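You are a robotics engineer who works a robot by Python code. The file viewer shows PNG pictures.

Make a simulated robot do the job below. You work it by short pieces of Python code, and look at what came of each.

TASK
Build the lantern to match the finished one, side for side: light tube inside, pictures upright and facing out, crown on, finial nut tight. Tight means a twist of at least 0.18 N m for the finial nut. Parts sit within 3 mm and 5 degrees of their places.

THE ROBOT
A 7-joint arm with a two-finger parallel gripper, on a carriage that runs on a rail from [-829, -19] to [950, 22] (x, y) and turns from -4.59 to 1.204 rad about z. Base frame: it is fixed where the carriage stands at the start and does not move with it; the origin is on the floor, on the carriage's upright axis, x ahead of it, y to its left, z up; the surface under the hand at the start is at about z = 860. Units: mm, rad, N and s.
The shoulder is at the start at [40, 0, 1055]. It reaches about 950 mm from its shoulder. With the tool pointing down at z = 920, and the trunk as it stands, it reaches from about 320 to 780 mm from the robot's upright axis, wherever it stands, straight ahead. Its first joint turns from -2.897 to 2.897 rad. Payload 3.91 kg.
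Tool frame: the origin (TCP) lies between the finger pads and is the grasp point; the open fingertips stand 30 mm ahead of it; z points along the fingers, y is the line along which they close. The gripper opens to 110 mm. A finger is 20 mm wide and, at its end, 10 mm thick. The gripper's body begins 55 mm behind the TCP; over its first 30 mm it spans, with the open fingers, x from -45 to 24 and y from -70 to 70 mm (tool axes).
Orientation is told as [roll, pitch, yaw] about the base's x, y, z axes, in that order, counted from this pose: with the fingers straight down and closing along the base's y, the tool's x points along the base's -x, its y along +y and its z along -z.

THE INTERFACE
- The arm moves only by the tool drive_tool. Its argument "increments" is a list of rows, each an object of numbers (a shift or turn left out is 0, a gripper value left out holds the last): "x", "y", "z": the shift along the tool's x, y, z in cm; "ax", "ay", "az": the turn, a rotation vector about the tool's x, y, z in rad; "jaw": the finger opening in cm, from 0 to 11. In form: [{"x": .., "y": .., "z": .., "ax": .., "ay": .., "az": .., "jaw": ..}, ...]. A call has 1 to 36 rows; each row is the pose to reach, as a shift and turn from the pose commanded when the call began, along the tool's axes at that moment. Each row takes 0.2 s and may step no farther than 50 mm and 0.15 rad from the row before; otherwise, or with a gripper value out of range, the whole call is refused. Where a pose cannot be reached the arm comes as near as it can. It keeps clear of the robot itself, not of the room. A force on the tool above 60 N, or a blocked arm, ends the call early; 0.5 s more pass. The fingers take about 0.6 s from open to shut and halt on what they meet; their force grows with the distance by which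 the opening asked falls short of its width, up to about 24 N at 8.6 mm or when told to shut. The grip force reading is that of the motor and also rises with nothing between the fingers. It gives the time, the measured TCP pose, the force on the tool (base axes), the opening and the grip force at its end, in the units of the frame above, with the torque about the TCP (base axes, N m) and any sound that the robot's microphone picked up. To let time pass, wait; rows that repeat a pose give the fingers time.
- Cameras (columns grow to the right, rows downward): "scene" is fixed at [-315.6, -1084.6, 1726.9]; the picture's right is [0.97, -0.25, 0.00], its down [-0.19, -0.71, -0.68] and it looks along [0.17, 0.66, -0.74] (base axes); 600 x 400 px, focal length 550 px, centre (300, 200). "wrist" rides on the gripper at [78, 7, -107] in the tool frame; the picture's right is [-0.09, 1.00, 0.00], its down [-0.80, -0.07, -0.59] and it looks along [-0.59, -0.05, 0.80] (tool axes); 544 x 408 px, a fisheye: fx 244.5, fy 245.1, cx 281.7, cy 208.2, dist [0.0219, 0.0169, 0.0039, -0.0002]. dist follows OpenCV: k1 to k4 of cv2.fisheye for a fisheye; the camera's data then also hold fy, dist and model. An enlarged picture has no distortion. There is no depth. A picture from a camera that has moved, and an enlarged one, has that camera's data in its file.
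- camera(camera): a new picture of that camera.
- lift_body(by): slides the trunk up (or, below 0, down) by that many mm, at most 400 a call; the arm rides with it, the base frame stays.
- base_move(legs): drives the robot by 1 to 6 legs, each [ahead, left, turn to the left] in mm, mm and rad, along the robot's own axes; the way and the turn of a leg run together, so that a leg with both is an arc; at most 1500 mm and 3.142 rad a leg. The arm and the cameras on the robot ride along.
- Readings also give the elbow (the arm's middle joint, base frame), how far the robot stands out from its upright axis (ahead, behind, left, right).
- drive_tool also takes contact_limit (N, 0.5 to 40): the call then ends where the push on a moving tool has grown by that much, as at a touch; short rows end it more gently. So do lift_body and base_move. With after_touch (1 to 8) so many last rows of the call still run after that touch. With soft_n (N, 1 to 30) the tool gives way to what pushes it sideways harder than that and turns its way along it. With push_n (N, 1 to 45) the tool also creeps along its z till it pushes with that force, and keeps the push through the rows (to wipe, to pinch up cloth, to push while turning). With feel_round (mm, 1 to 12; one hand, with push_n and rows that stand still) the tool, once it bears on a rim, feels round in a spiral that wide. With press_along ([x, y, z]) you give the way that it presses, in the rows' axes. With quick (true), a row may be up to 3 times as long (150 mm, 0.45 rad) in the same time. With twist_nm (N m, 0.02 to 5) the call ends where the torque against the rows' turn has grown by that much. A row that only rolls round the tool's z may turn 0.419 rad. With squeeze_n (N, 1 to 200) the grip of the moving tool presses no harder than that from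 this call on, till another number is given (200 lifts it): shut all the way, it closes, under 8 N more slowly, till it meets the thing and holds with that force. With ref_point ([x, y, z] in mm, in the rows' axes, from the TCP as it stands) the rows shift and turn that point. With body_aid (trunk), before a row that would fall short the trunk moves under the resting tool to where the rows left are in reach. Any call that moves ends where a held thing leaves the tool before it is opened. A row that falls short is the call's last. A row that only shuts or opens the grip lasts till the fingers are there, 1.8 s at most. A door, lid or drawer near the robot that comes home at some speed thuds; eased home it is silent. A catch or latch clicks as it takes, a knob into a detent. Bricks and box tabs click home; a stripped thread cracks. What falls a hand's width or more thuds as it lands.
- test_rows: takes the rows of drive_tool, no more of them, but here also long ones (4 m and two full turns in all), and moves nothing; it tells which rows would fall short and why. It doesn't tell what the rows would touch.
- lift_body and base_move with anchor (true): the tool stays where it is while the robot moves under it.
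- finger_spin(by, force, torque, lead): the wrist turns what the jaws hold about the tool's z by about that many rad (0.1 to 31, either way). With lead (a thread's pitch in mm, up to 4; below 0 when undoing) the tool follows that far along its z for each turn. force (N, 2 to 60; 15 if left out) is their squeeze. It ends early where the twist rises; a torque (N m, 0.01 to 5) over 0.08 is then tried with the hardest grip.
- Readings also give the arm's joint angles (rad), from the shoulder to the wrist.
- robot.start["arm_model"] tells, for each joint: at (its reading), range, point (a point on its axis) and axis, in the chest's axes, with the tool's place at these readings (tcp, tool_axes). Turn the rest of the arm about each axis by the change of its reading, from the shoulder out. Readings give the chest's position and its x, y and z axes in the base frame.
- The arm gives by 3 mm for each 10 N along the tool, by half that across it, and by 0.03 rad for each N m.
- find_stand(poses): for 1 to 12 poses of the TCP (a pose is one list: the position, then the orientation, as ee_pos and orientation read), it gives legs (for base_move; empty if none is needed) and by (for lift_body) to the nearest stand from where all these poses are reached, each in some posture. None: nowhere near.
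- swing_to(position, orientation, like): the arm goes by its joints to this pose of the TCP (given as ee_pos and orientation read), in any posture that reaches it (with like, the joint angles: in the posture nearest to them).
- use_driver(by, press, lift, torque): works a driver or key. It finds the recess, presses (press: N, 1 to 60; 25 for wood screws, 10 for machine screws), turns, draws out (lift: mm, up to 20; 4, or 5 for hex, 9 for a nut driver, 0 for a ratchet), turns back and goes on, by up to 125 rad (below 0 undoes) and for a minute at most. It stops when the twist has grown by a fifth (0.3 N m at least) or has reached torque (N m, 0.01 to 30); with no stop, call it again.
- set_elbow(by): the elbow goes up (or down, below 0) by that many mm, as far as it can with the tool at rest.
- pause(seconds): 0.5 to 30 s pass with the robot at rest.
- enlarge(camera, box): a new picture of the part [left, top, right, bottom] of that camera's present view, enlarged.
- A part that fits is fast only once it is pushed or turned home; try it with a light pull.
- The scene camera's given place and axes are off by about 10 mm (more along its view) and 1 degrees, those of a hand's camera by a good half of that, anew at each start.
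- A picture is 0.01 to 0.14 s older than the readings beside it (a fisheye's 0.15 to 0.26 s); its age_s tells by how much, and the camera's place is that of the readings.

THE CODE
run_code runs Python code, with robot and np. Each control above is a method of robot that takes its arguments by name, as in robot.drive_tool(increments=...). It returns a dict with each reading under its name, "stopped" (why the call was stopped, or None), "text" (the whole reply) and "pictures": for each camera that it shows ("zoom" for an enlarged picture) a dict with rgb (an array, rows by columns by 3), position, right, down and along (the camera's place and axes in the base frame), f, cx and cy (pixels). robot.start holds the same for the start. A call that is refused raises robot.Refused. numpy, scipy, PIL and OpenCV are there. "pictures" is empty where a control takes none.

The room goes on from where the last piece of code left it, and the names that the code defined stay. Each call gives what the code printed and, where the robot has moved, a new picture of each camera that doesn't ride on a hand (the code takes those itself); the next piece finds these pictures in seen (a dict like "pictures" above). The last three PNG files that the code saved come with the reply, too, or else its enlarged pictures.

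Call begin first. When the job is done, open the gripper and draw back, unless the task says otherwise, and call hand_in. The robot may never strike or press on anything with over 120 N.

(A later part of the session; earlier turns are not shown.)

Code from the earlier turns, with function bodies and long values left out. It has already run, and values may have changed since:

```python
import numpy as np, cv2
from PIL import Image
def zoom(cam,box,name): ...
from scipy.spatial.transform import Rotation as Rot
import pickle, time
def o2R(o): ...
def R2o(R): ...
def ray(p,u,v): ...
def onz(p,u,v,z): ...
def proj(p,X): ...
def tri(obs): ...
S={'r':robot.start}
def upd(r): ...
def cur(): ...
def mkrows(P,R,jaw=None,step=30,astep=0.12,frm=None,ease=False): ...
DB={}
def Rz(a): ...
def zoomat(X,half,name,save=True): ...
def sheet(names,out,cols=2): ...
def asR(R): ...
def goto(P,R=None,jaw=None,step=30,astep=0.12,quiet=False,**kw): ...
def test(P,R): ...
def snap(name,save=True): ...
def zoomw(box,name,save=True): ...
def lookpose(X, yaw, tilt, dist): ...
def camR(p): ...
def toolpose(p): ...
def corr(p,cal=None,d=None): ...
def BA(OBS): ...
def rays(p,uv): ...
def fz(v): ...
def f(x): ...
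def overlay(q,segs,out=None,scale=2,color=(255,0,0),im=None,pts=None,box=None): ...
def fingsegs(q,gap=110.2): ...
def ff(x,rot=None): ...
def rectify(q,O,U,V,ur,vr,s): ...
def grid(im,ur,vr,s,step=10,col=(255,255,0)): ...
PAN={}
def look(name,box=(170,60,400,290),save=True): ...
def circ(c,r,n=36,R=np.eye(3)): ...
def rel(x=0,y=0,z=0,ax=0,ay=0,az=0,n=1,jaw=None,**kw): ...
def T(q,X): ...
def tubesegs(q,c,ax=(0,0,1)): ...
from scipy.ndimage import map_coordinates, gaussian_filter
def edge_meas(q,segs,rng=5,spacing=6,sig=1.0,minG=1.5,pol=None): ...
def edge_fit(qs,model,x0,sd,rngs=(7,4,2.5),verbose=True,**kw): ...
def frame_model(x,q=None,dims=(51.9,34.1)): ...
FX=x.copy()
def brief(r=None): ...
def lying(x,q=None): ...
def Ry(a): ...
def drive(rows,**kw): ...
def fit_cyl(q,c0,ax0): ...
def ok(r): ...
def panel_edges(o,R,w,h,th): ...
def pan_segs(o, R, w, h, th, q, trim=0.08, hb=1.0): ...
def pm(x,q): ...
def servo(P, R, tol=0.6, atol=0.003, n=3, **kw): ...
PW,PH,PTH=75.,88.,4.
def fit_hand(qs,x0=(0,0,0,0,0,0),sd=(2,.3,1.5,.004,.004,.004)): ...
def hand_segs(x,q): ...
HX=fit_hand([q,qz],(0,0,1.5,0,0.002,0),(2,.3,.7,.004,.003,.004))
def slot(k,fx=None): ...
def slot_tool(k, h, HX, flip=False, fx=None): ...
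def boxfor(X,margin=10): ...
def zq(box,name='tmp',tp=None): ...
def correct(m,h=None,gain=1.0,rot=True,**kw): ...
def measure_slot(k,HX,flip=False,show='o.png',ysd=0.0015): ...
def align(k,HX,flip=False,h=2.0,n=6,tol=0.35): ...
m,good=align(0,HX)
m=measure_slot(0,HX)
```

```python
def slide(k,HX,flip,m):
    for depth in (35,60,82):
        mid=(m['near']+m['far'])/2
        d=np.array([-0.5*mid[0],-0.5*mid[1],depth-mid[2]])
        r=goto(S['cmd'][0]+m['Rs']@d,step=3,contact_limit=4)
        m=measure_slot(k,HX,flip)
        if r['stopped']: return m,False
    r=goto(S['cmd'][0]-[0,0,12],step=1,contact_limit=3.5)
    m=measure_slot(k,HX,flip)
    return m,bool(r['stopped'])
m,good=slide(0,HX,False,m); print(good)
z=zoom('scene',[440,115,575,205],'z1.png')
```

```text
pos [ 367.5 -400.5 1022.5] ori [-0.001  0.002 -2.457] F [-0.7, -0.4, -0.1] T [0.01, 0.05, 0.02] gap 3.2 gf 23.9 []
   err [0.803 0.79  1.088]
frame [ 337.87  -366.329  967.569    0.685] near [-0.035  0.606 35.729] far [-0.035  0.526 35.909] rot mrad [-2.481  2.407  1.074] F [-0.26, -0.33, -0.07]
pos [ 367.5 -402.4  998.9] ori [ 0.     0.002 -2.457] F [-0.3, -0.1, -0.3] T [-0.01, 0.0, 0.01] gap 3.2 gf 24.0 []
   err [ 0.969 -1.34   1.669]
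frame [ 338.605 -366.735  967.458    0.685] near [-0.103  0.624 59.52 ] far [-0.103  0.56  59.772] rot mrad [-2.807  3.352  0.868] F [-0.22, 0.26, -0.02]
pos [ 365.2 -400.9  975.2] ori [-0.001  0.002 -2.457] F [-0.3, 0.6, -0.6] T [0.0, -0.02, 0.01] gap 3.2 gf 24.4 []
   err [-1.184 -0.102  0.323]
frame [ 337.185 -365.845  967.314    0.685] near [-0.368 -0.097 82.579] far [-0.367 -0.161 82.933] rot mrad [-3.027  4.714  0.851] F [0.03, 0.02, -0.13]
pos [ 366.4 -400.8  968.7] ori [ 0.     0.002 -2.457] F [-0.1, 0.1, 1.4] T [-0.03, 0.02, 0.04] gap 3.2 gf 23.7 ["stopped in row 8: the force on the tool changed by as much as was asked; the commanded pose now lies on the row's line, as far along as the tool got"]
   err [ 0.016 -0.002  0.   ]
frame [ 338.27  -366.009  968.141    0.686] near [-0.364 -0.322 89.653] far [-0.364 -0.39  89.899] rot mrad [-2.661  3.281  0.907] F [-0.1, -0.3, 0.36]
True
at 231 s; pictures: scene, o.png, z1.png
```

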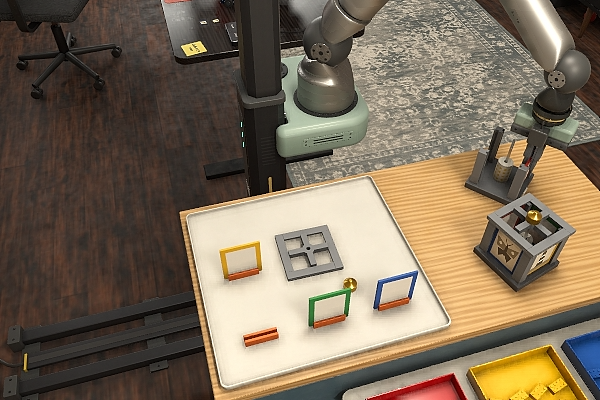

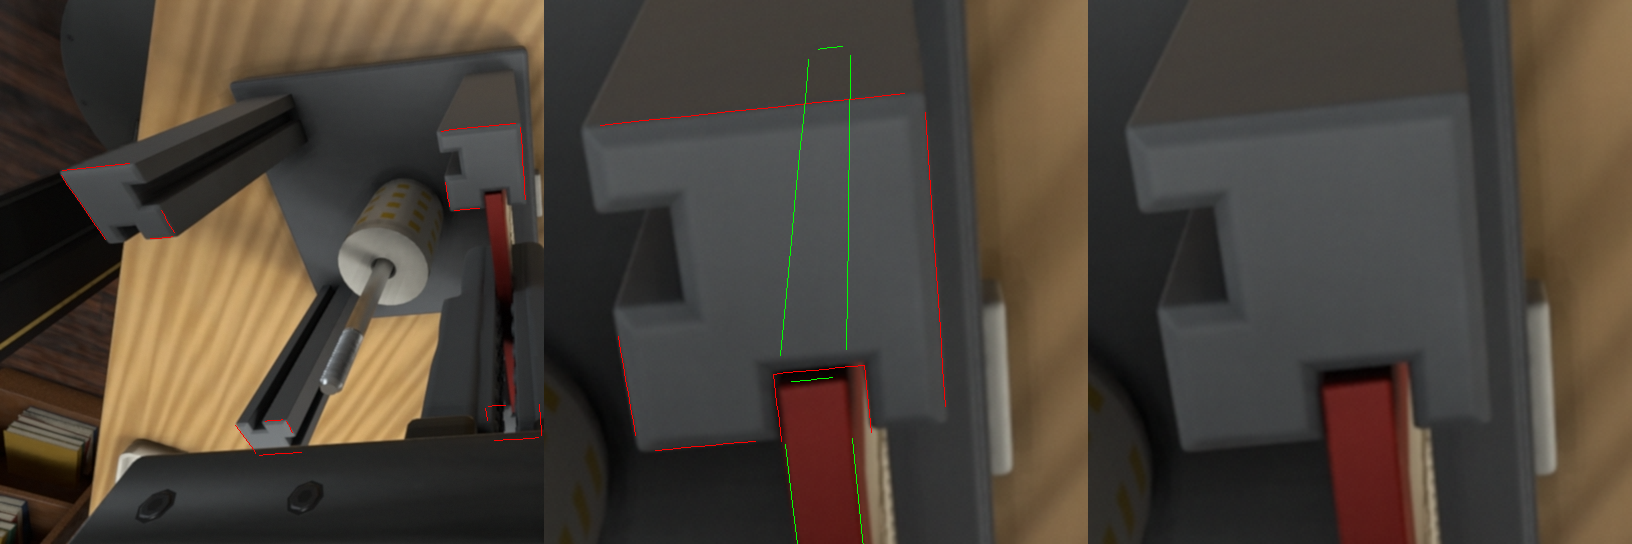

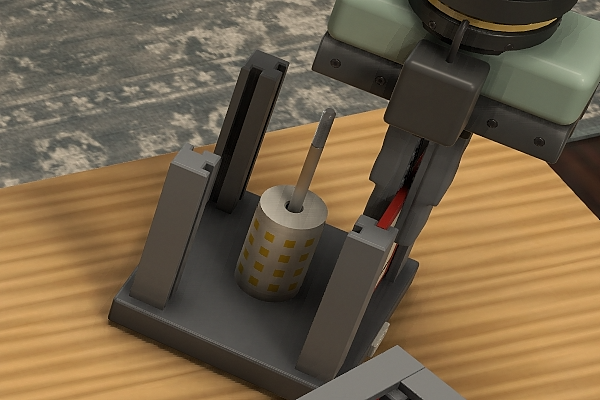

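```python
def release_panel():
    rel(jaw=2); rel(jaw=16)
    ok(goto([*S['cmd'][0][:2],1015],step=8,contact_limit=4))
    ok(goto([*S['cmd'][0][:2],1070],step=20))
def stand_segs(x,q,flip):
    R=Rz(x[3]+(np.pi if flip else 0))@Rot.from_rotvec([x[4],x[5],0]).as_matrix(); o=np.array(x[:3])
    P=lambda a,b,k: o+R@np.array([a*PW/2,b*PTH/2,-k*PH])
    return [(P(-.9,-1,0),P(.9,-1,0)),(P(-.9,1,0),P(.9,1,0)),(P(1,-.6,0),P(1,.6,0)),(P(-1,-.6,0),P(-1,.6,0)),(P(-1,-.6,1),P(-1,.6,1)),(P(-1,-1,.05),P(-1,-1,.95)),(P(-1,1,.05),P(-1,1,.95))]
def straddle(c,flip=False):
    px=PAN[c]; yaw=px[3]-(np.pi if flip else 0); x0=[px[0],px[1]+1,953.2,px[3],0,0]
    ok(goto([x0[0],x0[1],1040],[0,0,yaw],jaw=30,step=30))
    ok(goto([x0[0],x0[1],998],step=12))
    q=look(c+'0',(170,50,400,280),False)
    x=edge_fit(q,lambda x,q:stand_segs(x,q,flip),x0,[1.5,1.5,.7,.01,.005,.002],rngs=(5,3,2),spacing=3)
    a=np.array(overlay(q,stand_segs(x,q,flip)))[:,350:750]
    t,R=q['tool']; Rg=o2R([0,0,x[3]-(np.pi if flip else 0)])
    ok(goto(S['cmd'][0]+np.array([x[0],x[1],954.7])-t,Rg@R.T@S['cmd'][1],step=6,contact_limit=3))
    q=look(c+'1',(170,40,400,270),False)
    x=edge_fit(q,lambda x,q:stand_segs(x,q,flip),x,[1.5,1.5,.7,.004,.005,.003],rngs=(6,3,2),spacing=3)
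    t,R=q['tool']; e=R.T@(x[:3]-t); print('in tool',e,'ori',R2o(R))
    sheet([a,np.array(overlay(q,stand_segs(x,q,flip)))[:,350:750]],'o.png')
    return x,e
release_panel()
z=zoom('scene',[440,115,575,205],'z1.png')
ok(goto([150,-450,1070],[0,0,-1.0],step=30))
xs,e=straddle('blue')
```

```text
pos [ 366.4 -400.8  968.7] ori [ 0.     0.002 -2.457] F [0.5, -1.0, 0.1] T [-0.02, 0.06, -0.01] gap 3.2 gf 24.1 []
pos [ 366.5 -400.8  968.7] ori [ 0.     0.002 -2.457] F [0.1, 0.5, 0.4] T [-0.01, -0.01, -0.01] gap 16.3 gf 0.0 []
pos [ 365.7 -400.9 1015.4] ori [ 0.     0.002 -2.457] F [0.1, 1.5, -0.3] T [-0.03, -0.04, -0.04] gap 16.3 gf 0.2 []
   err [-0.684 -0.102  0.4  ]
pos [ 366.8 -401.3 1071.4] ori [ 0.     0.002 -2.457] F [0.4, -0.1, 0.5] T [0.01, 0.01, -0.02] gap 16.3 gf 0.1 []
   err [ 0.416 -0.502  1.4  ]
pos [ 150.7 -450.6 1069.8] ori [-0.003 -0.004 -0.999] F [-0.1, 1.0, -0.1] T [-0.02, 0.0, 0.05] gap 16.3 gf 0.0 []
   err [ 0.7 -0.6 -0.2]
pos [ -12.3 -602.5 1042.9] ori [0.001 0.006 0.033] F [0.0, 0.1, 0.9] T [0.0, -0.01, -0.03] gap 30.3 gf 0.0 []
   err [-1.041  1.341  2.9  ]
pos [ -11.5 -603.2 1000. ] ori [-0.001  0.006  0.03 ] F [0.6, -0.2, 0.0] T [0.01, -0.01, 0.0] gap 30.3 gf 0.1 []
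   err [-0.241  0.641  2.   ]
blue0 tool [ -10.957 -604.095  999.106] [-0.001  0.006  0.031] vs cmd [ 0.302 -0.254  1.106] F [-0.13, 0.54, 0.28]
  fit [ -11.51  -602.652  953.196    0.032    0.004   -0.   ] n 151 rms 0.51
pos [ -12.7 -602.7  956.7] ori [-0.004 -0.002  0.03 ] F [-0.1, -0.1, -0.6] T [0.01, -0.02, -0.01] gap 30.3 gf 0.1 []
   err [-0.888 -0.303  3.106]
blue1 tool [ -13.11  -602.714  957.432] [-0.003 -0.002  0.03 ] vs cmd [-1.298 -0.317  3.838] F [-0.03, 0.04, 0.05]
  fit [ -11.916 -602.426  953.112    0.015   -0.031   -0.001] n 62 rms 1.35
in tool [-1.193  0.266  4.322] ori [-0.003 -0.002  0.03 ]
at 245 s; pictures: scene, z1.png, o.png
```

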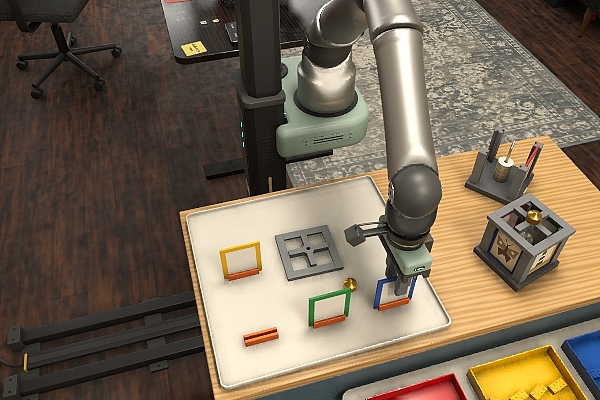

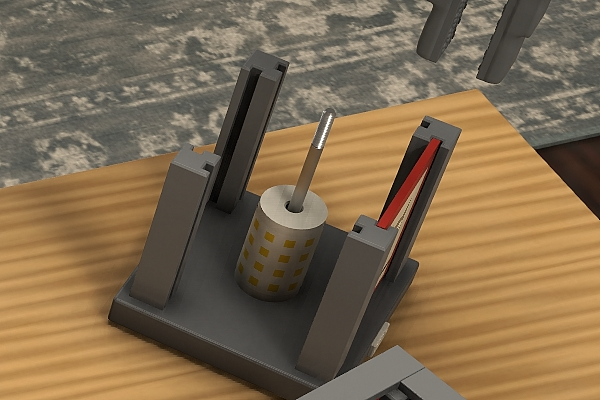

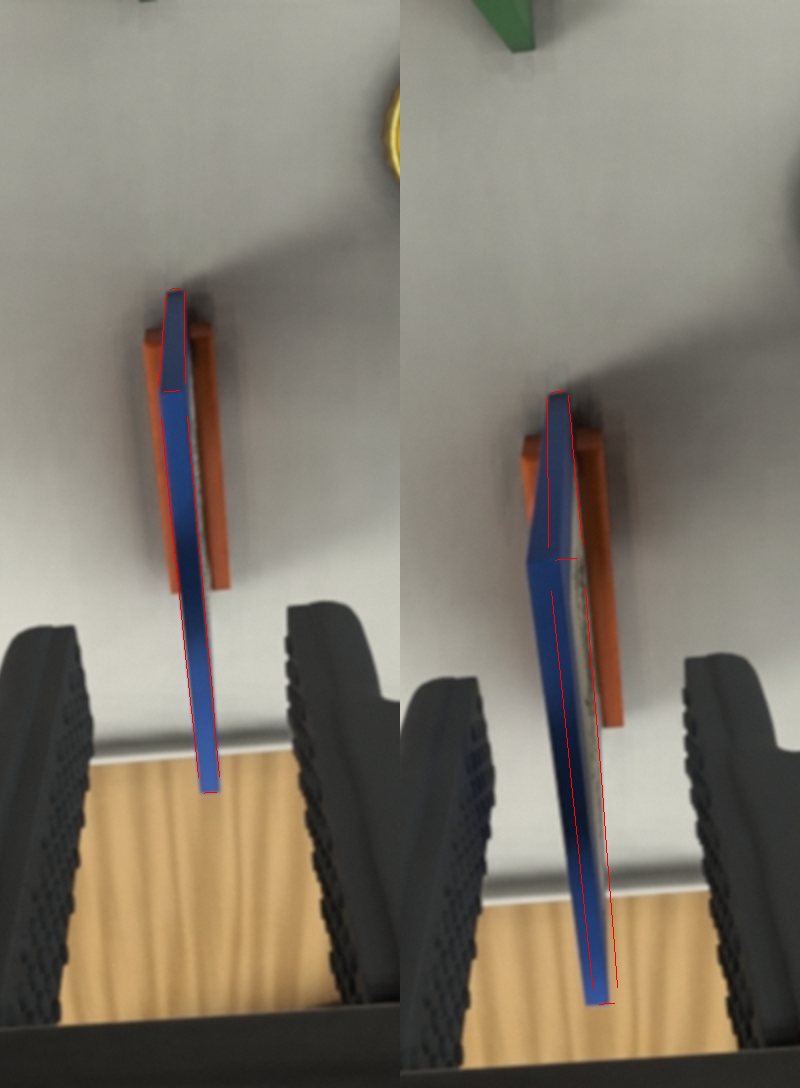

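```python
def edge_score(q,segs,G=None):
    im=gaussian_filter(q['rgb'].astype(float),(1.3,1.3,0)) if G is None else G
    sc=0
    for a,b in segs:
        uv=proj(q,np.linspace(a,b,12)); d=uv[-1]-uv[0]; L=np.linalg.norm(d); n=np.array([-d[1],d[0]])/L
        f=lambda P: np.stack([map_coordinates(im[...,c],[P[:,1],P[:,0]],order=1,mode='nearest') for c in range(3)],1)
        sc+=np.sqrt(np.linalg.norm(f(uv+n)-f(uv-n),axis=1)).mean()*np.sqrt(L)
    return sc
def fit_stand(q,x0,flip):
    G=gaussian_filter(q['rgb'].astype(float),(1.3,1.3,0)); best=[]
    for dy in np.arange(-4,4.01,0.25):
        for dx in np.arange(-2,2.1,1):
            x=np.array(x0,float)+[dx,dy,0,0,0,0]; best.append((edge_score(q,stand_segs(x,q,flip),G),dx,dy))
    _,dx,dy=max(best)
    return edge_fit(q,lambda x,q:stand_segs(x,q,flip),np.array(x0,float)+[dx,dy,0,0,0,0],[1.5,1,.7,.005,.005,.002],rngs=(3,2.5,2),spacing=3)
q=corr(DB['blue1']); xs=fit_stand(q,[-11.5,-602.65,953.2,0.032,0.002,0],False)
t,R=q['tool']; e=R.T@(xs[:3]-t); print(e)
overlay(q,stand_segs(xs,q,False)).crop((350,300,750,1088)).save('o.png')
```

```text
fit [ -12.137 -604.466  953.33     0.033    0.002   -0.002] n 153 rms 0.66
[-0.91  -1.767  4.11 ]
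at 245 s; pictures: o.png
```

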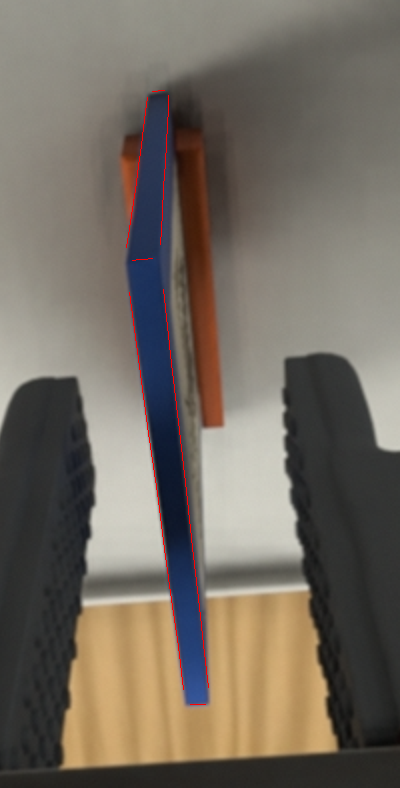

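```python
def grip_panel(c,xs,e,flip=False):
    for i in range(4):
        if abs(e[1])<0.7 and abs(e[0])<1.5 and abs(e[2]-1.5)<1.6: break
        rel(x=e[0]*0.8,y=e[1]*0.8,z=(e[2]-1.5)*0.8,n=2,contact_limit=3)
        q=look(c+'2',(170,40,400,270),False); xs=fit_stand(q,xs,flip); t,R=q['tool']; e=R.T@(xs[:3]-t); print('in tool',e)
    rel(jaw=10); rel(jaw=0,n=2)
    R=cur()[1]; Rw=o2R([0,0,xs[3]-(np.pi if flip else 0)]); pitch=Rot.from_matrix(R.T@Rw).as_rotvec()[1]
    ok(goto(S['cmd'][0]+[0,0,26],step=4,contact_limit=5))
    q=look(c+'4',(170,50,400,280),False); qz=zq((235,80,335,180),c+'5',tp=q['tool'])
    HX=fit_hand([q,qz],(e[0],-0.2,e[2],0,pitch,0),(1,.3,.7,.004,.002,.004))
    sheet([np.array(overlay(q,hand_segs(HX,q),scale=2))[:,300:800],np.array(overlay(qz,hand_segs(HX,qz),scale=2))[:,250:750]],'h.png')
    return HX
def carry(k,HX,flip,via):
    P,R=slot_tool(k,12,HX,flip); print(P,R2o(R))
    ok(goto([*S['cmd'][0][:2],1085],step=20))
    ok(goto([80,-440,1110],[0,0,via],step=20))
    tx=test([P[0],P[1],1110],R); print(tx); assert 'every row' in tx
    ok(goto([P[0],P[1],1110],R,step=20))
    r=ok(goto(P,R,step=8,contact_limit=3)); print(r['joint angles'])
    m=measure_slot(k,HX,flip,show=None); correct(m,4,gain=0.8)
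HX=grip_panel('blue',xs,e)
carry(1,HX,False,-0.4)
m,good=align(1,HX); print(good)
```

```text
pos [ -13.1 -603.6  954.2] ori [-0.004 -0.002  0.03 ] F [0.1, 0.9, 0.6] T [0.02, 0.01, 0.03] gap 30.3 gf 0.1 []
blue2 tool [ -12.802 -603.699  954.453] [-0.004 -0.001  0.03 ] vs cmd [-1.775  0.084  2.945] F [0.24, 0.23, 0.11]
  fit [ -13.105 -603.449  953.941    0.03     0.001   -0.003] n 172 rms 0.63
in tool [0.296 0.262 0.51 ]
pos [ -13.1 -603.6  954.3] ori [-0.004 -0.002  0.03 ] F [-0.4, 0.3, -0.2] T [0.0, -0.01, 0.0] gap 10.2 gf 0.1 []
pos [ -13.1 -603.6  954.2] ori [-0.004 -0.002  0.03 ] F [-0.5, -0.3, 0.8] T [0.0, 0.02, -0.01] gap 3.2 gf 24.0 []
pos [ -10.4 -601.6  980.1] ori [-0.004 -0.002  0.03 ] F [-0.6, 0.7, -0.1] T [-0.02, 0.0, 0.0] gap 3.2 gf 24.0 []
   err [0.627 2.183 2.591]
blue4 tool [ -10.871 -602.328  980.225] [-0.004 -0.002  0.03 ] vs cmd [0.156 1.455 2.717] F [-0.2, -0.13, -0.22]
  fit [-0.734 -0.233  2.766 -0.001  0.001  0.001] n 302 rms 0.68
[ 372.534 -337.383 1070.203] [-0.001 -0.001 -0.883]
pos [ -10.9 -604.  1088.4] ori [-0.004 -0.002  0.03 ] F [-0.2, 0.4, -0.5] T [0.02, 0.01, 0.0] gap 3.2 gf 23.5 []
   err [ 0.127 -0.217  3.4  ]
pos [  81.6 -440.2 1113.1] ori [-0.002  0.002 -0.398] F [-0.5, -0.6, 0.5] T [-0.03, -0.03, 0.0] gap 3.2 gf 24.3 []
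   err [ 1.6 -0.2  3.1]
every row is in reach
pos [ 374.1 -335.2 1111.8] ori [-0.008  0.004 -0.884] F [0.5, 0.5, -0.1] T [-0.01, 0.0, 0.0] gap 3.2 gf 24.0 []
   err [1.566 2.183 1.8  ]
pos [ 372.5 -336.9 1068.3] ori [-0.004  0.003 -0.884] F [0.4, 0.0, 0.1] T [0.04, -0.05, -0.01] gap 3.2 gf 24.2 []
   err [-0.034  0.483 -1.903]
[0.801, 0.272, 0.014, 1.791, -0.01, 1.082, 0.099]
frame [ 337.303 -367.99   963.971    0.685] near [  1.937   0.611 -13.848] far [  1.938   0.671 -13.506] rot mrad [ 4.457  4.555 -0.821] F [-0.13, 0.29, -0.23]
frame [ 337.855 -367.852  965.605    0.686] near [ 0.291 -0.636 -4.314] far [ 0.291 -0.532 -4.596] rot mrad [ 0.443 -3.749 -1.378] F [0.08, -0.07, -0.54]
frame [ 337.789 -368.166  964.89     0.686] near [ 0.922  0.327 -2.873] far [ 0.922  0.424 -3.124] rot mrad [-1.071 -3.35  -1.294] F [-0.22, 0.3, -0.2]
frame [ 338.395 -367.511  965.225    0.685] near [ 0.225 -0.577 -1.739] far [ 0.226 -0.497 -2.046] rot mrad [-1.27  -4.096 -1.065] F [-0.27, -0.06, -0.32]
frame [ 337.954 -367.442  965.205    0.685] near [-1.081  0.306 -1.706] far [-1.08   0.404 -1.954] rot mrad [-1.497 -3.299 -1.303] F [-0.07, 0.08, -0.18]
frame [ 337.434 -367.21   965.656    0.685] near [-0.907 -0.46  -2.104] far [-0.907 -0.356 -2.271] rot mrad [-1.125 -2.226 -1.382] F [0.1, 0.13, 0.07]
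frame [ 337.943 -367.123  966.335    0.685] near [-1.455 -0.535 -0.275] far [-1.454 -0.398 -0.49 ] rot mrad [-1.516 -2.864 -1.822] F [-0.17, -0.12, -0.32]
False
at 267 s; pictures: scene, h.png, o.png
```

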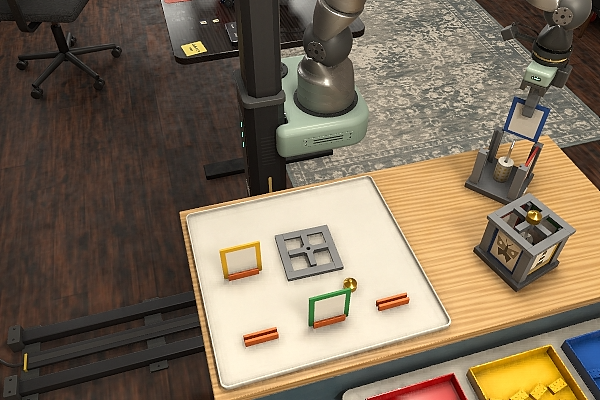

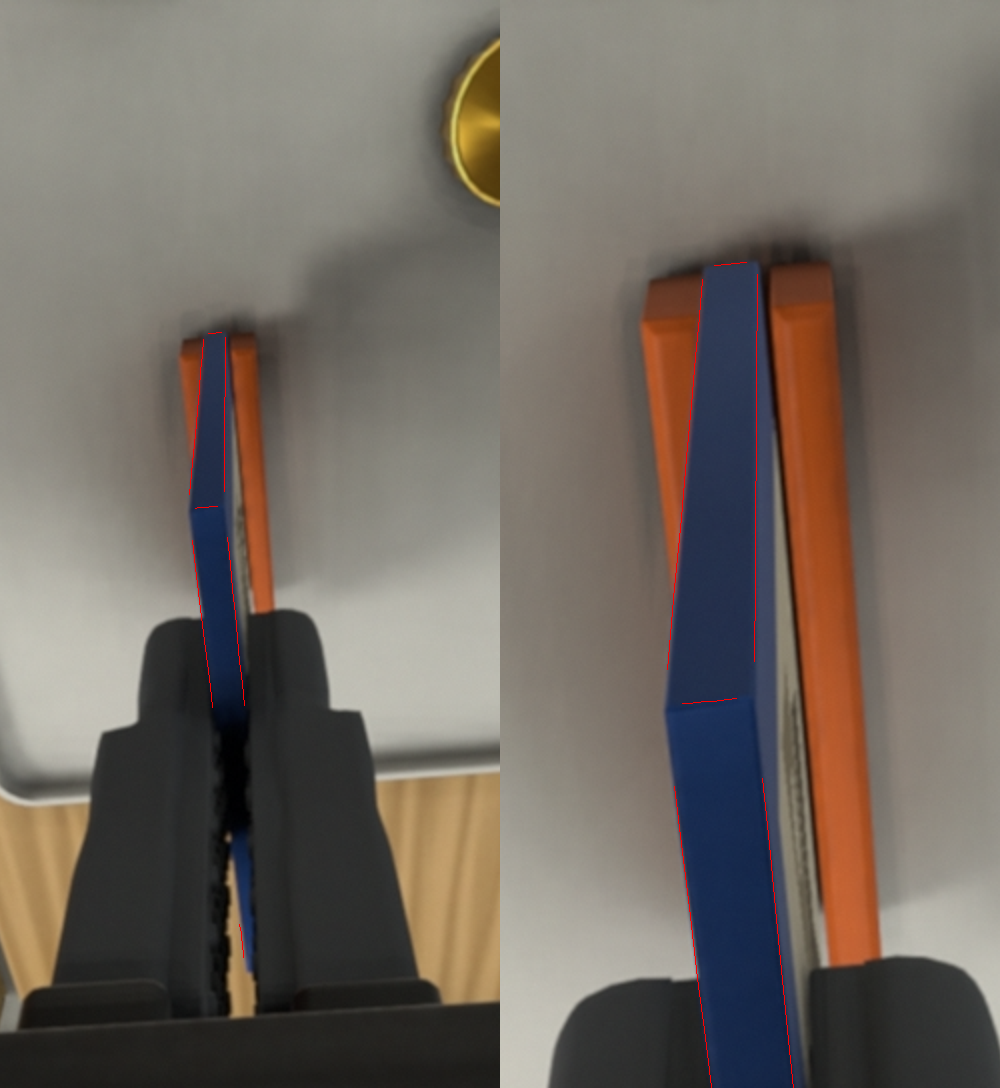

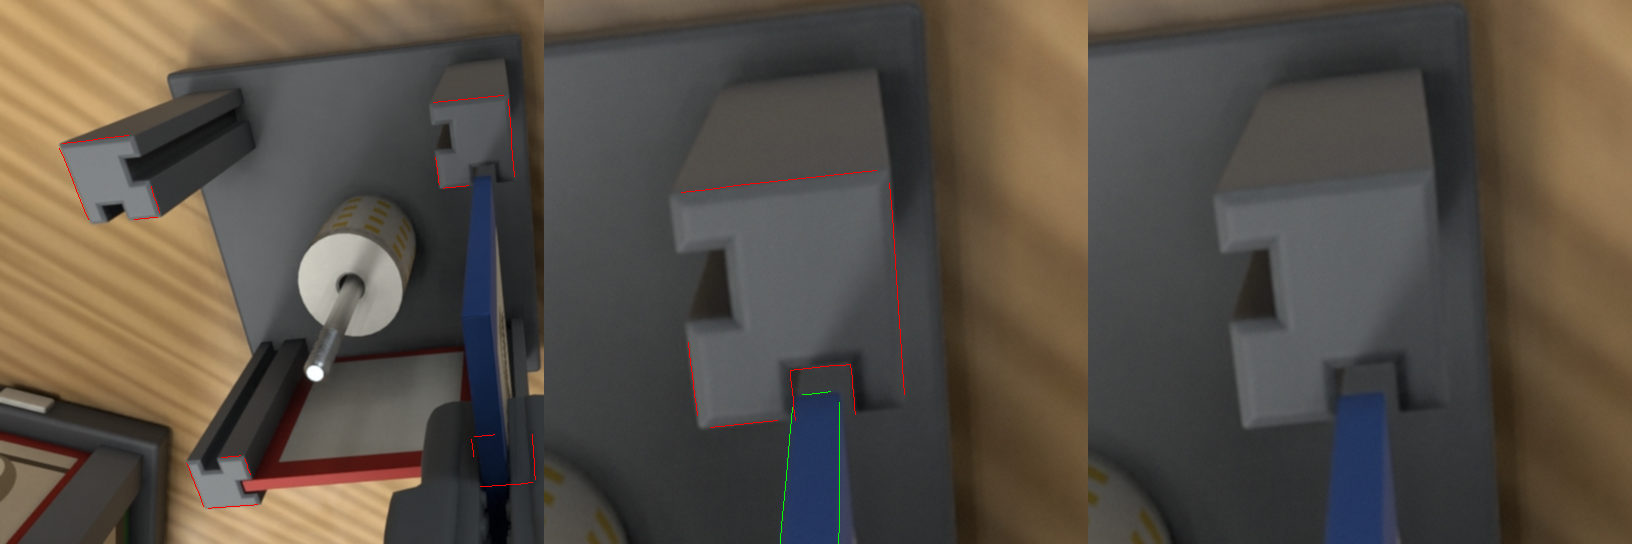

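```python
correct(m,2.5,gain=0.8,rot=False)
m,good=align(1,HX,h=2.5,n=10,tol=0.45); print(good)
if good:
    r=goto(S['cmd'][0]-[0,0,12],step=1,contact_limit=3)
    m=measure_slot(1,HX)
```

```text
frame [ 338.311 -367.674  965.536    0.686] near [ 0.316  1.176 -3.023] far [ 0.316  1.268 -3.27 ] rot mrad [-2.19  -3.289 -1.225] F [-0.34, -0.08, -0.47]
frame [ 338.131 -367.897  965.793    0.686] near [ 0.576  0.266 -2.574] far [ 0.577  0.324 -2.872] rot mrad [-0.319 -3.977 -0.772] F [-0.01, -0.05, -0.67]
frame [ 338.413 -366.985  966.474    0.687] near [-1.44  -0.084 -0.838] far [-1.439  0.009 -1.046] rot mrad [-0.993 -2.779 -1.241] F [-0.13, 0.04, -0.39]
frame [ 337.597 -366.677  967.029    0.685] near [ 0.593 -1.63  -2.539] far [ 0.594 -1.493 -2.845] rot mrad [-0.156 -4.082 -1.832] F [0.22, 0.15, -0.24]
frame [ 338.383 -367.791  965.077    0.686] near [ 1.151  0.443 -4.495] far [ 1.151  0.52  -4.283] rot mrad [ 4.577  2.823 -1.022] F [0.02, -0.03, -0.15]
frame [ 337.575 -366.693  967.887    0.685] near [ 0.192 -0.533 -0.382] far [ 0.193 -0.41  -0.088] rot mrad [ 4.439  3.911 -1.643] F [-0.03, -0.08, -0.08]
frame [ 337.855 -367.761  964.93     0.686] near [ 0.43   1.559 -4.052] far [ 0.43   1.668 -3.955] rot mrad [-7.964  1.311 -1.44 ] F [0.31, -0.23, -0.16]
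frame [ 337.585 -366.532  965.749    0.684] near [ 0.387  0.344 -1.667] far [ 0.39  -0.239 -1.824] rot mrad [ 0.541 -2.091  7.769] F [-0.14, -0.11, -0.17]
True
pos [ 373.1 -337.2 1054.9] ori [-0.001 -0.006 -0.89 ] F [0.1, 0.1, -1.2] T [0.07, -0.07, 0.03] gap 3.2 gf 24.3 ["stopped in row 7: the force on the tool changed by as much as was asked; the commanded pose now lies on the row's line, as far along as the tool got"]
   err [0.7   1.528 0.   ]
frame [ 338.741 -367.698  965.216    0.687] near [0.224 0.612 1.101] far [0.226 0.066 0.784] rot mrad [-1.165 -4.241  7.286] F [0.14, 0.33, -0.29]
at 279 s; pictures: scene, o.png
```

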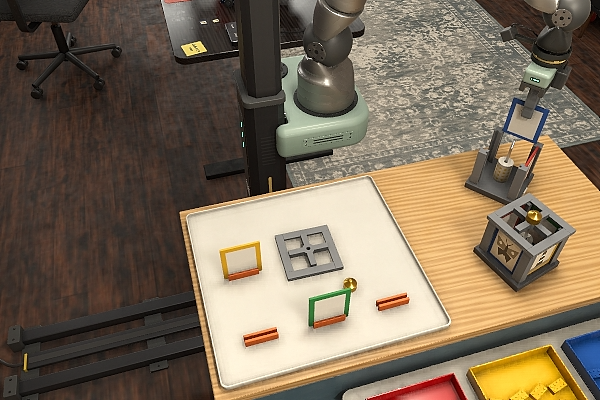

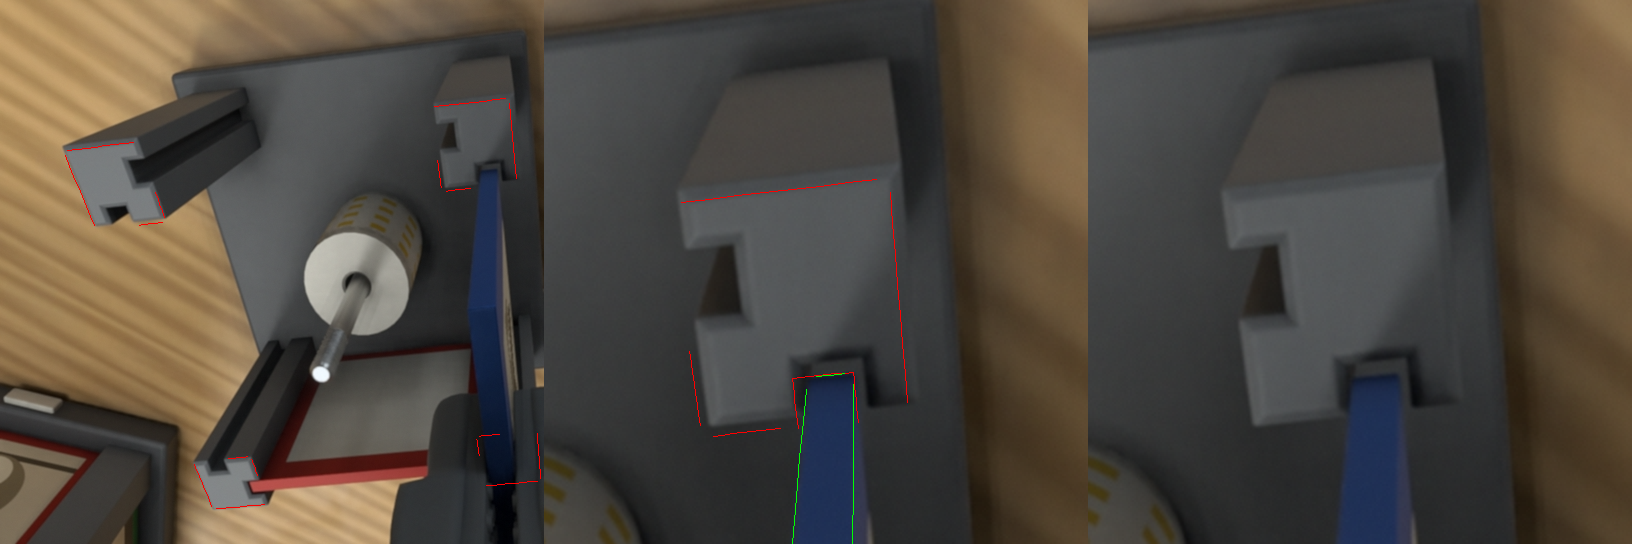

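```python
def frame_model2(x,q=None,posts=range(4),slots=True):
    c=np.array(x[:3]); R=Rz(x[3]); L=[]
    for k in posts:
        Rk=R@Rz(k*np.pi/2)
        for ch in(0,1):
            P=lambda u,v: c+Rk@np.array([u,v,ch]); a=52.05-ch; b=34.1+ch
            for f in(lambda u,v:P(u,v),lambda u,v:P(v,u)):
                L+=[(f(a,36),f(a,50)),(f(b,36),f(b,40.5))]
                if slots: L+=[(f(38.1+ch,43.3),f(38.1+ch,46.9))]
    return L
def gradimg(q,sig=1.0):
    im=np.log(gaussian_filter(q['rgb'].astype(float),(sig,sig,0))+15)
    gy,gx=np.gradient(im,axis=(0,1)); return gx,gy
def score2(q,G,segs,n=8):
    A=np.array([s[0] for s in segs]);B=np.array([s[1] for s in segs])
    X=A[:,None]+np.linspace(0,1,n)[None,:,None]*(B-A)[:,None]
    uv=proj(q,X.reshape(-1,3)).reshape(len(segs),n,2)
    d=uv[:,-1]-uv[:,0]; L=np.linalg.norm(d,axis=1); nr=np.stack([-d[:,1],d[:,0]],1)/L[:,None]
    f=lambda I: np.stack([map_coordinates(I[...,c],[uv[...,1],uv[...,0]],order=1,cval=0) for c in range(3)],-1)
    g=(f(G[0])*nr[:,0,None,None]+f(G[1])*nr[:,1,None,None]).mean(1)
    return np.sum(np.sqrt(np.linalg.norm(g,axis=1)+0.002)*np.sqrt(L))
from scipy.optimize import minimize
def fit_frame(qs,posts,x0=None):
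    x0=np.array(FX[:4] if x0 is None else x0); Gs=[gradimg(q,0.8 if i==0 else 1.2) for i,q in enumerate(qs)]
    base=frame_model2([0,0,0,x0[3]],posts=posts)
    def sc(x):
        Rr=Rz(x[3]-x0[3]); sg=[(x[:3]+Rr@a,x[:3]+Rr@b) for a,b in base]
        return sum(score2(q,G,sg) for q,G in zip(qs,Gs))
    cand=sorted([(sc(x0+[dx,dy,0,0]),dx,dy) for dx in np.arange(-2.4,2.5,.3) for dy in np.arange(-2.4,2.5,.3)])[::-1]
    sd=np.array([1,1,1,.004]); best=None
    for _,dx,dy in cand[:3]:
        s0=np.array([dx,dy,0,0.])
        r=minimize(lambda y:-sc(x0+y*sd)+0.3*y[2]**2+0.5*y[3]**2,s0,method='Nelder-Mead',options=dict(xatol=.02,fatol=.005,initial_simplex=np.vstack([s0,s0+0.3*np.eye(4)])))
        if best is None or r.fun<best.fun: best=r
    return x0+best.x*sd
def vis_posts(t,R):
    out=[]
    for k in range(4):
        a=R.T@(FX[:3]+Rz(FX[3]+k*np.pi/2)@np.array([43,43,0])-t)
        if not(a[0]<0 and abs(a[1])<25): out.append(k)
    return out
t0=time.time(); qw,qn=m['qw'],m['qn']; ps=vis_posts(*qw['tool'])
x=fit_frame([qw,qn],ps); print(x,time.time()-t0)
sheet([np.array(overlay(qw,frame_model2(x,posts=ps),scale=2))[:,:700],np.array(overlay(qn,frame_model2(x,posts=ps),scale=3))[300:1300,500:1200]],'o.png')
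```

```text
[ 338.669 -366.104  967.104    0.687] 0.8408045768737793
at 279 s; pictures: o.png
```

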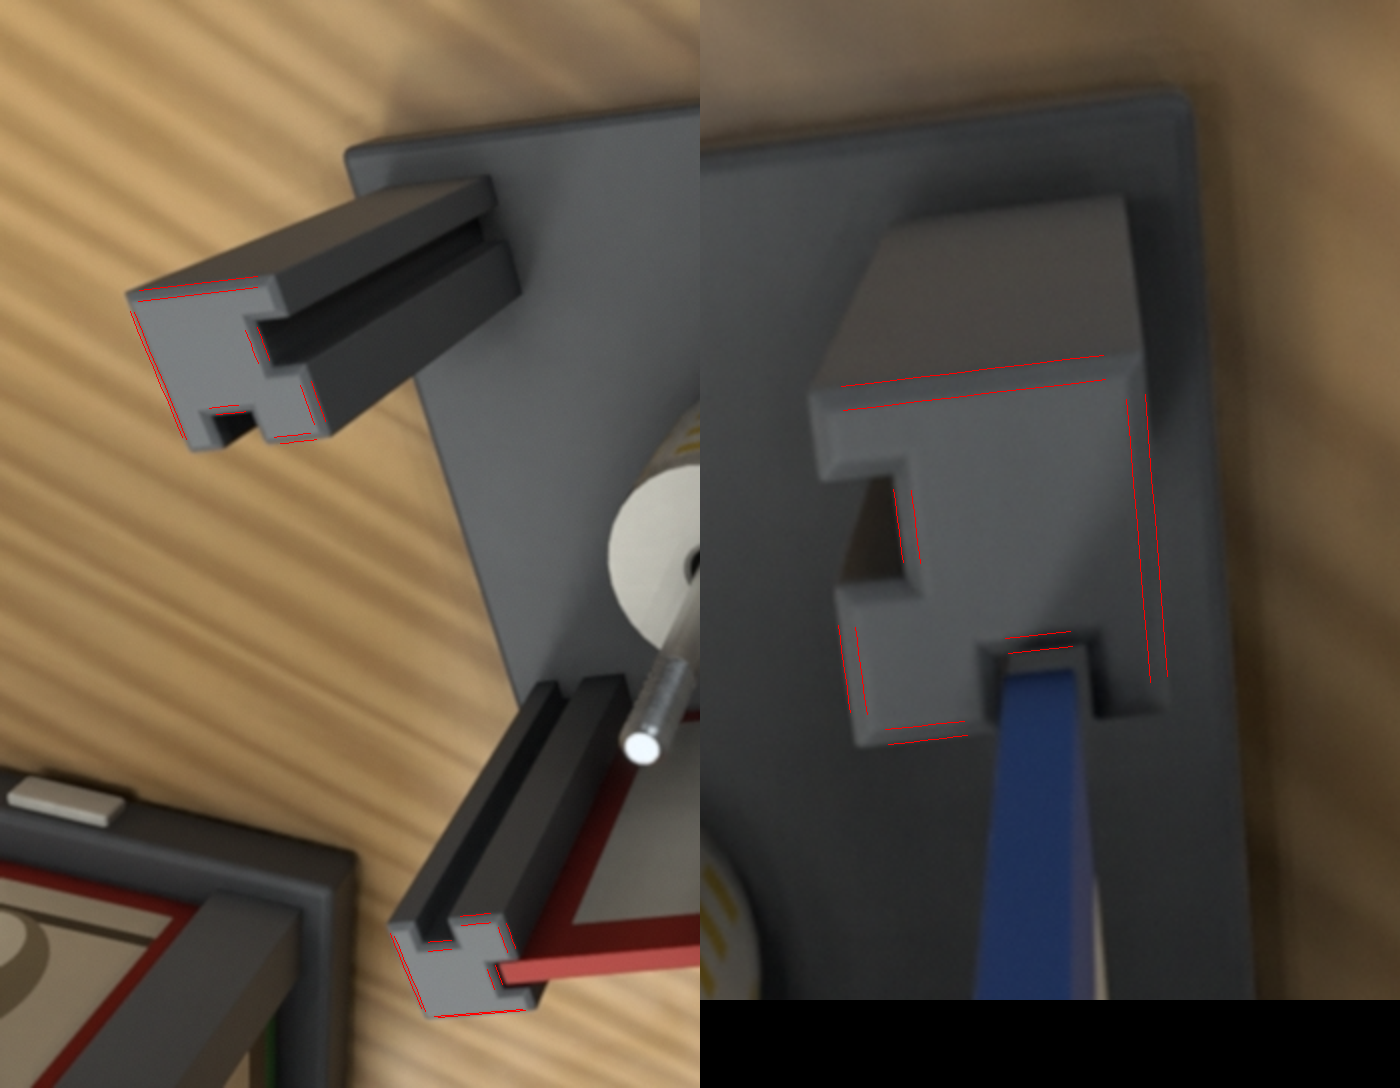

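```python
def measure_slot(k,HX,flip=False,show='o.png'):
    r=upd(robot.pause(seconds=0.5)); F=r.get('mean force')
    t,R=cur(); c,th=slot(k); ps=vis_posts(t,R)
    segs=frame_model2(FX,posts=ps)
    qw=zq(boxfor([s[j] for s in segs for j in(0,1)],10))
    ex=np.array([R[0,0],R[1,0],0]); ex/=np.linalg.norm(ex)
    qn=zq(boxfor([c+ex*55,c+ex*25],32),tp=qw['tool'])
    x=fit_frame([qw,qn],ps)
    t,R=qw['tool']; c,th=slot(k,x)
    Rs=o2R([0,0,th-np.pi/2+(np.pi if flip else 0)])
    Rp=R@Rot.from_rotvec(HX[3:6]).as_matrix(); o=t+R@HX[:3]
    near=Rs.T@(o+Rp@np.array([PW/2,0,PH])-c)-[PW/2,0,0]; far=Rs.T@(o+Rp@np.array([-PW/2,0,PH])-c)+[PW/2,0,0]
    rv=Rot.from_matrix(Rs.T@Rp).as_rotvec()
    print('frame',x[:4],'near',near,'far',far,'rot mrad',rv*1000,'F',F)
    if show:
        sg=frame_model2(x,posts=ps)
        A=overlay(qw,sg,scale=1); B=overlay(qn,sg,scale=2); overlay(qn,hand_segs(HX,qn),im=B,color=(0,255,0),scale=2)
        sheet([np.array(A),np.array(B)[272:816,272:816],np.array(Image.fromarray(qn['rgb'][136:408,136:408]).resize((544,544),Image.BICUBIC))],show,3)
    return dict(near=near,far=far,rv=rv,Rs=Rs,x=x,Rp=Rp,qn=qn,qw=qw)
m=measure_slot(1,HX)
correct(m,None,gain=0.6,rot=True)
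m=measure_slot(1,HX)
```

```text
frame [ 338.648 -366.122  967.12     0.687] near [-1.057 -0.316  3.005] far [-1.055 -0.866  2.686] rot mrad [-1.152 -4.256  7.331] F [0.5, 0.12, -0.48]
frame [ 338.259 -366.641  967.447    0.686] near [-0.608 -0.621  2.786] far [-0.607 -0.731  2.987] rot mrad [2.039 2.68  1.467] F [0.03, 0.22, -0.59]
at 280 s; pictures: scene, o.png
```

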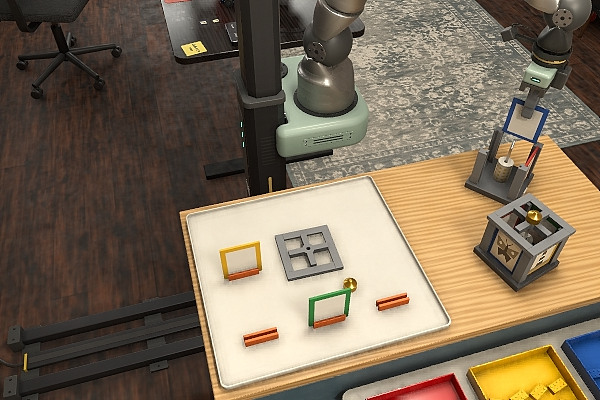

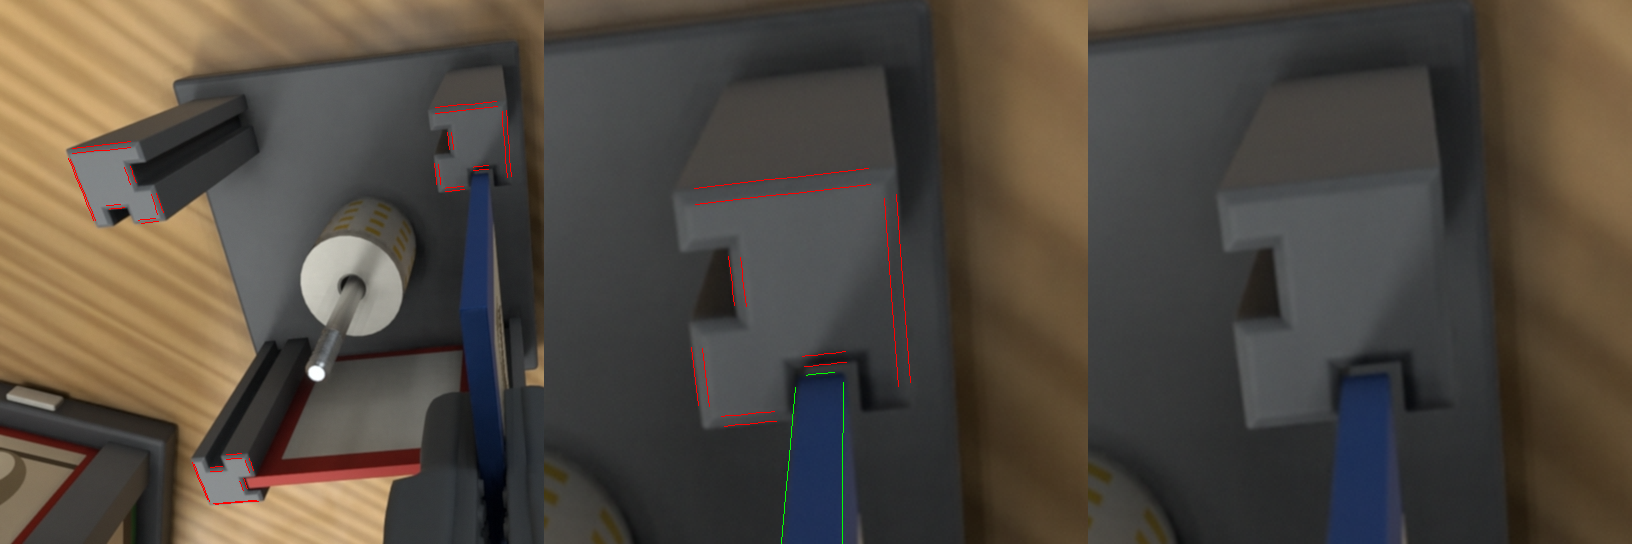

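```python
r=goto(S['cmd'][0]+m['Rs']@np.array([0.5,0.6,0]),step=1,contact_limit=3)
r=goto(S['cmd'][0]-[0,0,9],step=1,contact_limit=3.5)
m=measure_slot(1,HX)
if not r['stopped']:
    m,good=slide(1,HX,False,m); print(good)
    z=zoom('scene',[440,115,575,205],'z1.png')
```

```text
pos [ 374.2 -338.1 1055.3] ori [-0.003  0.002 -0.885] F [0.0, -1.1, -0.6] T [-0.04, 0.07, -0.02] gap 3.2 gf 23.6 []
   err [ 1.587 -0.714  0.399]
pos [ 372.7 -337.7 1047. ] ori [ 0.     0.002 -0.885] F [0.7, 0.5, -0.8] T [0.04, -0.02, -0.02] gap 3.2 gf 24.3 []
   err [ 0.087 -0.314  1.099]
frame [ 338.73  -366.99   967.044    0.687] near [-0.514 -0.707 11.183] far [-0.514 -0.86  11.346] rot mrad [1.633 2.169 2.029] F [0.68, 0.23, 0.26]
pos [ 372.  -337.6 1022.2] ori [-0.002  0.    -0.885] F [0.7, -0.5, 0.1] T [-0.01, 0.0, -0.01] gap 3.2 gf 24.2 []
   err [-0.753 -0.661  0.034]
frame [ 337.17  -366.14   967.295    0.686] near [-0.322  0.294 35.985] far [-0.322  0.234 36.097] rot mrad [1.148 1.494 0.802] F [0.05, 0.31, -0.02]
pos [ 372.1 -338.1 1000.3] ori [-0.002  0.    -0.885] F [-0.5, 0.9, -0.7] T [0.02, 0.0, -0.05] gap 3.2 gf 23.3 []
   err [-0.449 -1.202  2.094]
frame [ 337.228 -366.267  967.925    0.685] near [-0.198 -0.594 58.364] far [-0.198 -0.678 58.49 ] rot mrad [1.444 1.678 1.118] F [0.23, 0.13, -0.17]
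pos [ 372.7 -336.   975.5] ori [-0.002  0.    -0.885] F [0.4, -1.2, -0.3] T [-0.04, 0.0, 0.02] gap 3.2 gf 24.1 []
   err [-0.033  0.62   0.867]
frame [ 338.156 -365.681  968.123    0.685] near [-0.19   0.174 83.014] far [-0.19   0.147 83.127] rot mrad [0.937 1.513 0.352] F [0.09, -0.44, -0.28]
pos [ 373.2 -335.8  967.6] ori [-0.002  0.    -0.885] F [0.5, 0.6, 0.5] T [-0.03, -0.03, 0.01] gap 3.2 gf 24.6 ["stopped in row 11: the force on the tool changed by as much as was asked; the commanded pose now lies on the row's line, as far along as the tool got"]
   err [0.467 0.82  0.   ]
frame [ 338.011 -365.371  967.185    0.685] near [-0.191 -0.124 89.871] far [-0.191 -0.135 89.91 ] rot mrad [1.648 0.518 0.136] F [0.31, -0.11, 0.33]
True
at 295 s; pictures: scene, o.png, z1.png
```

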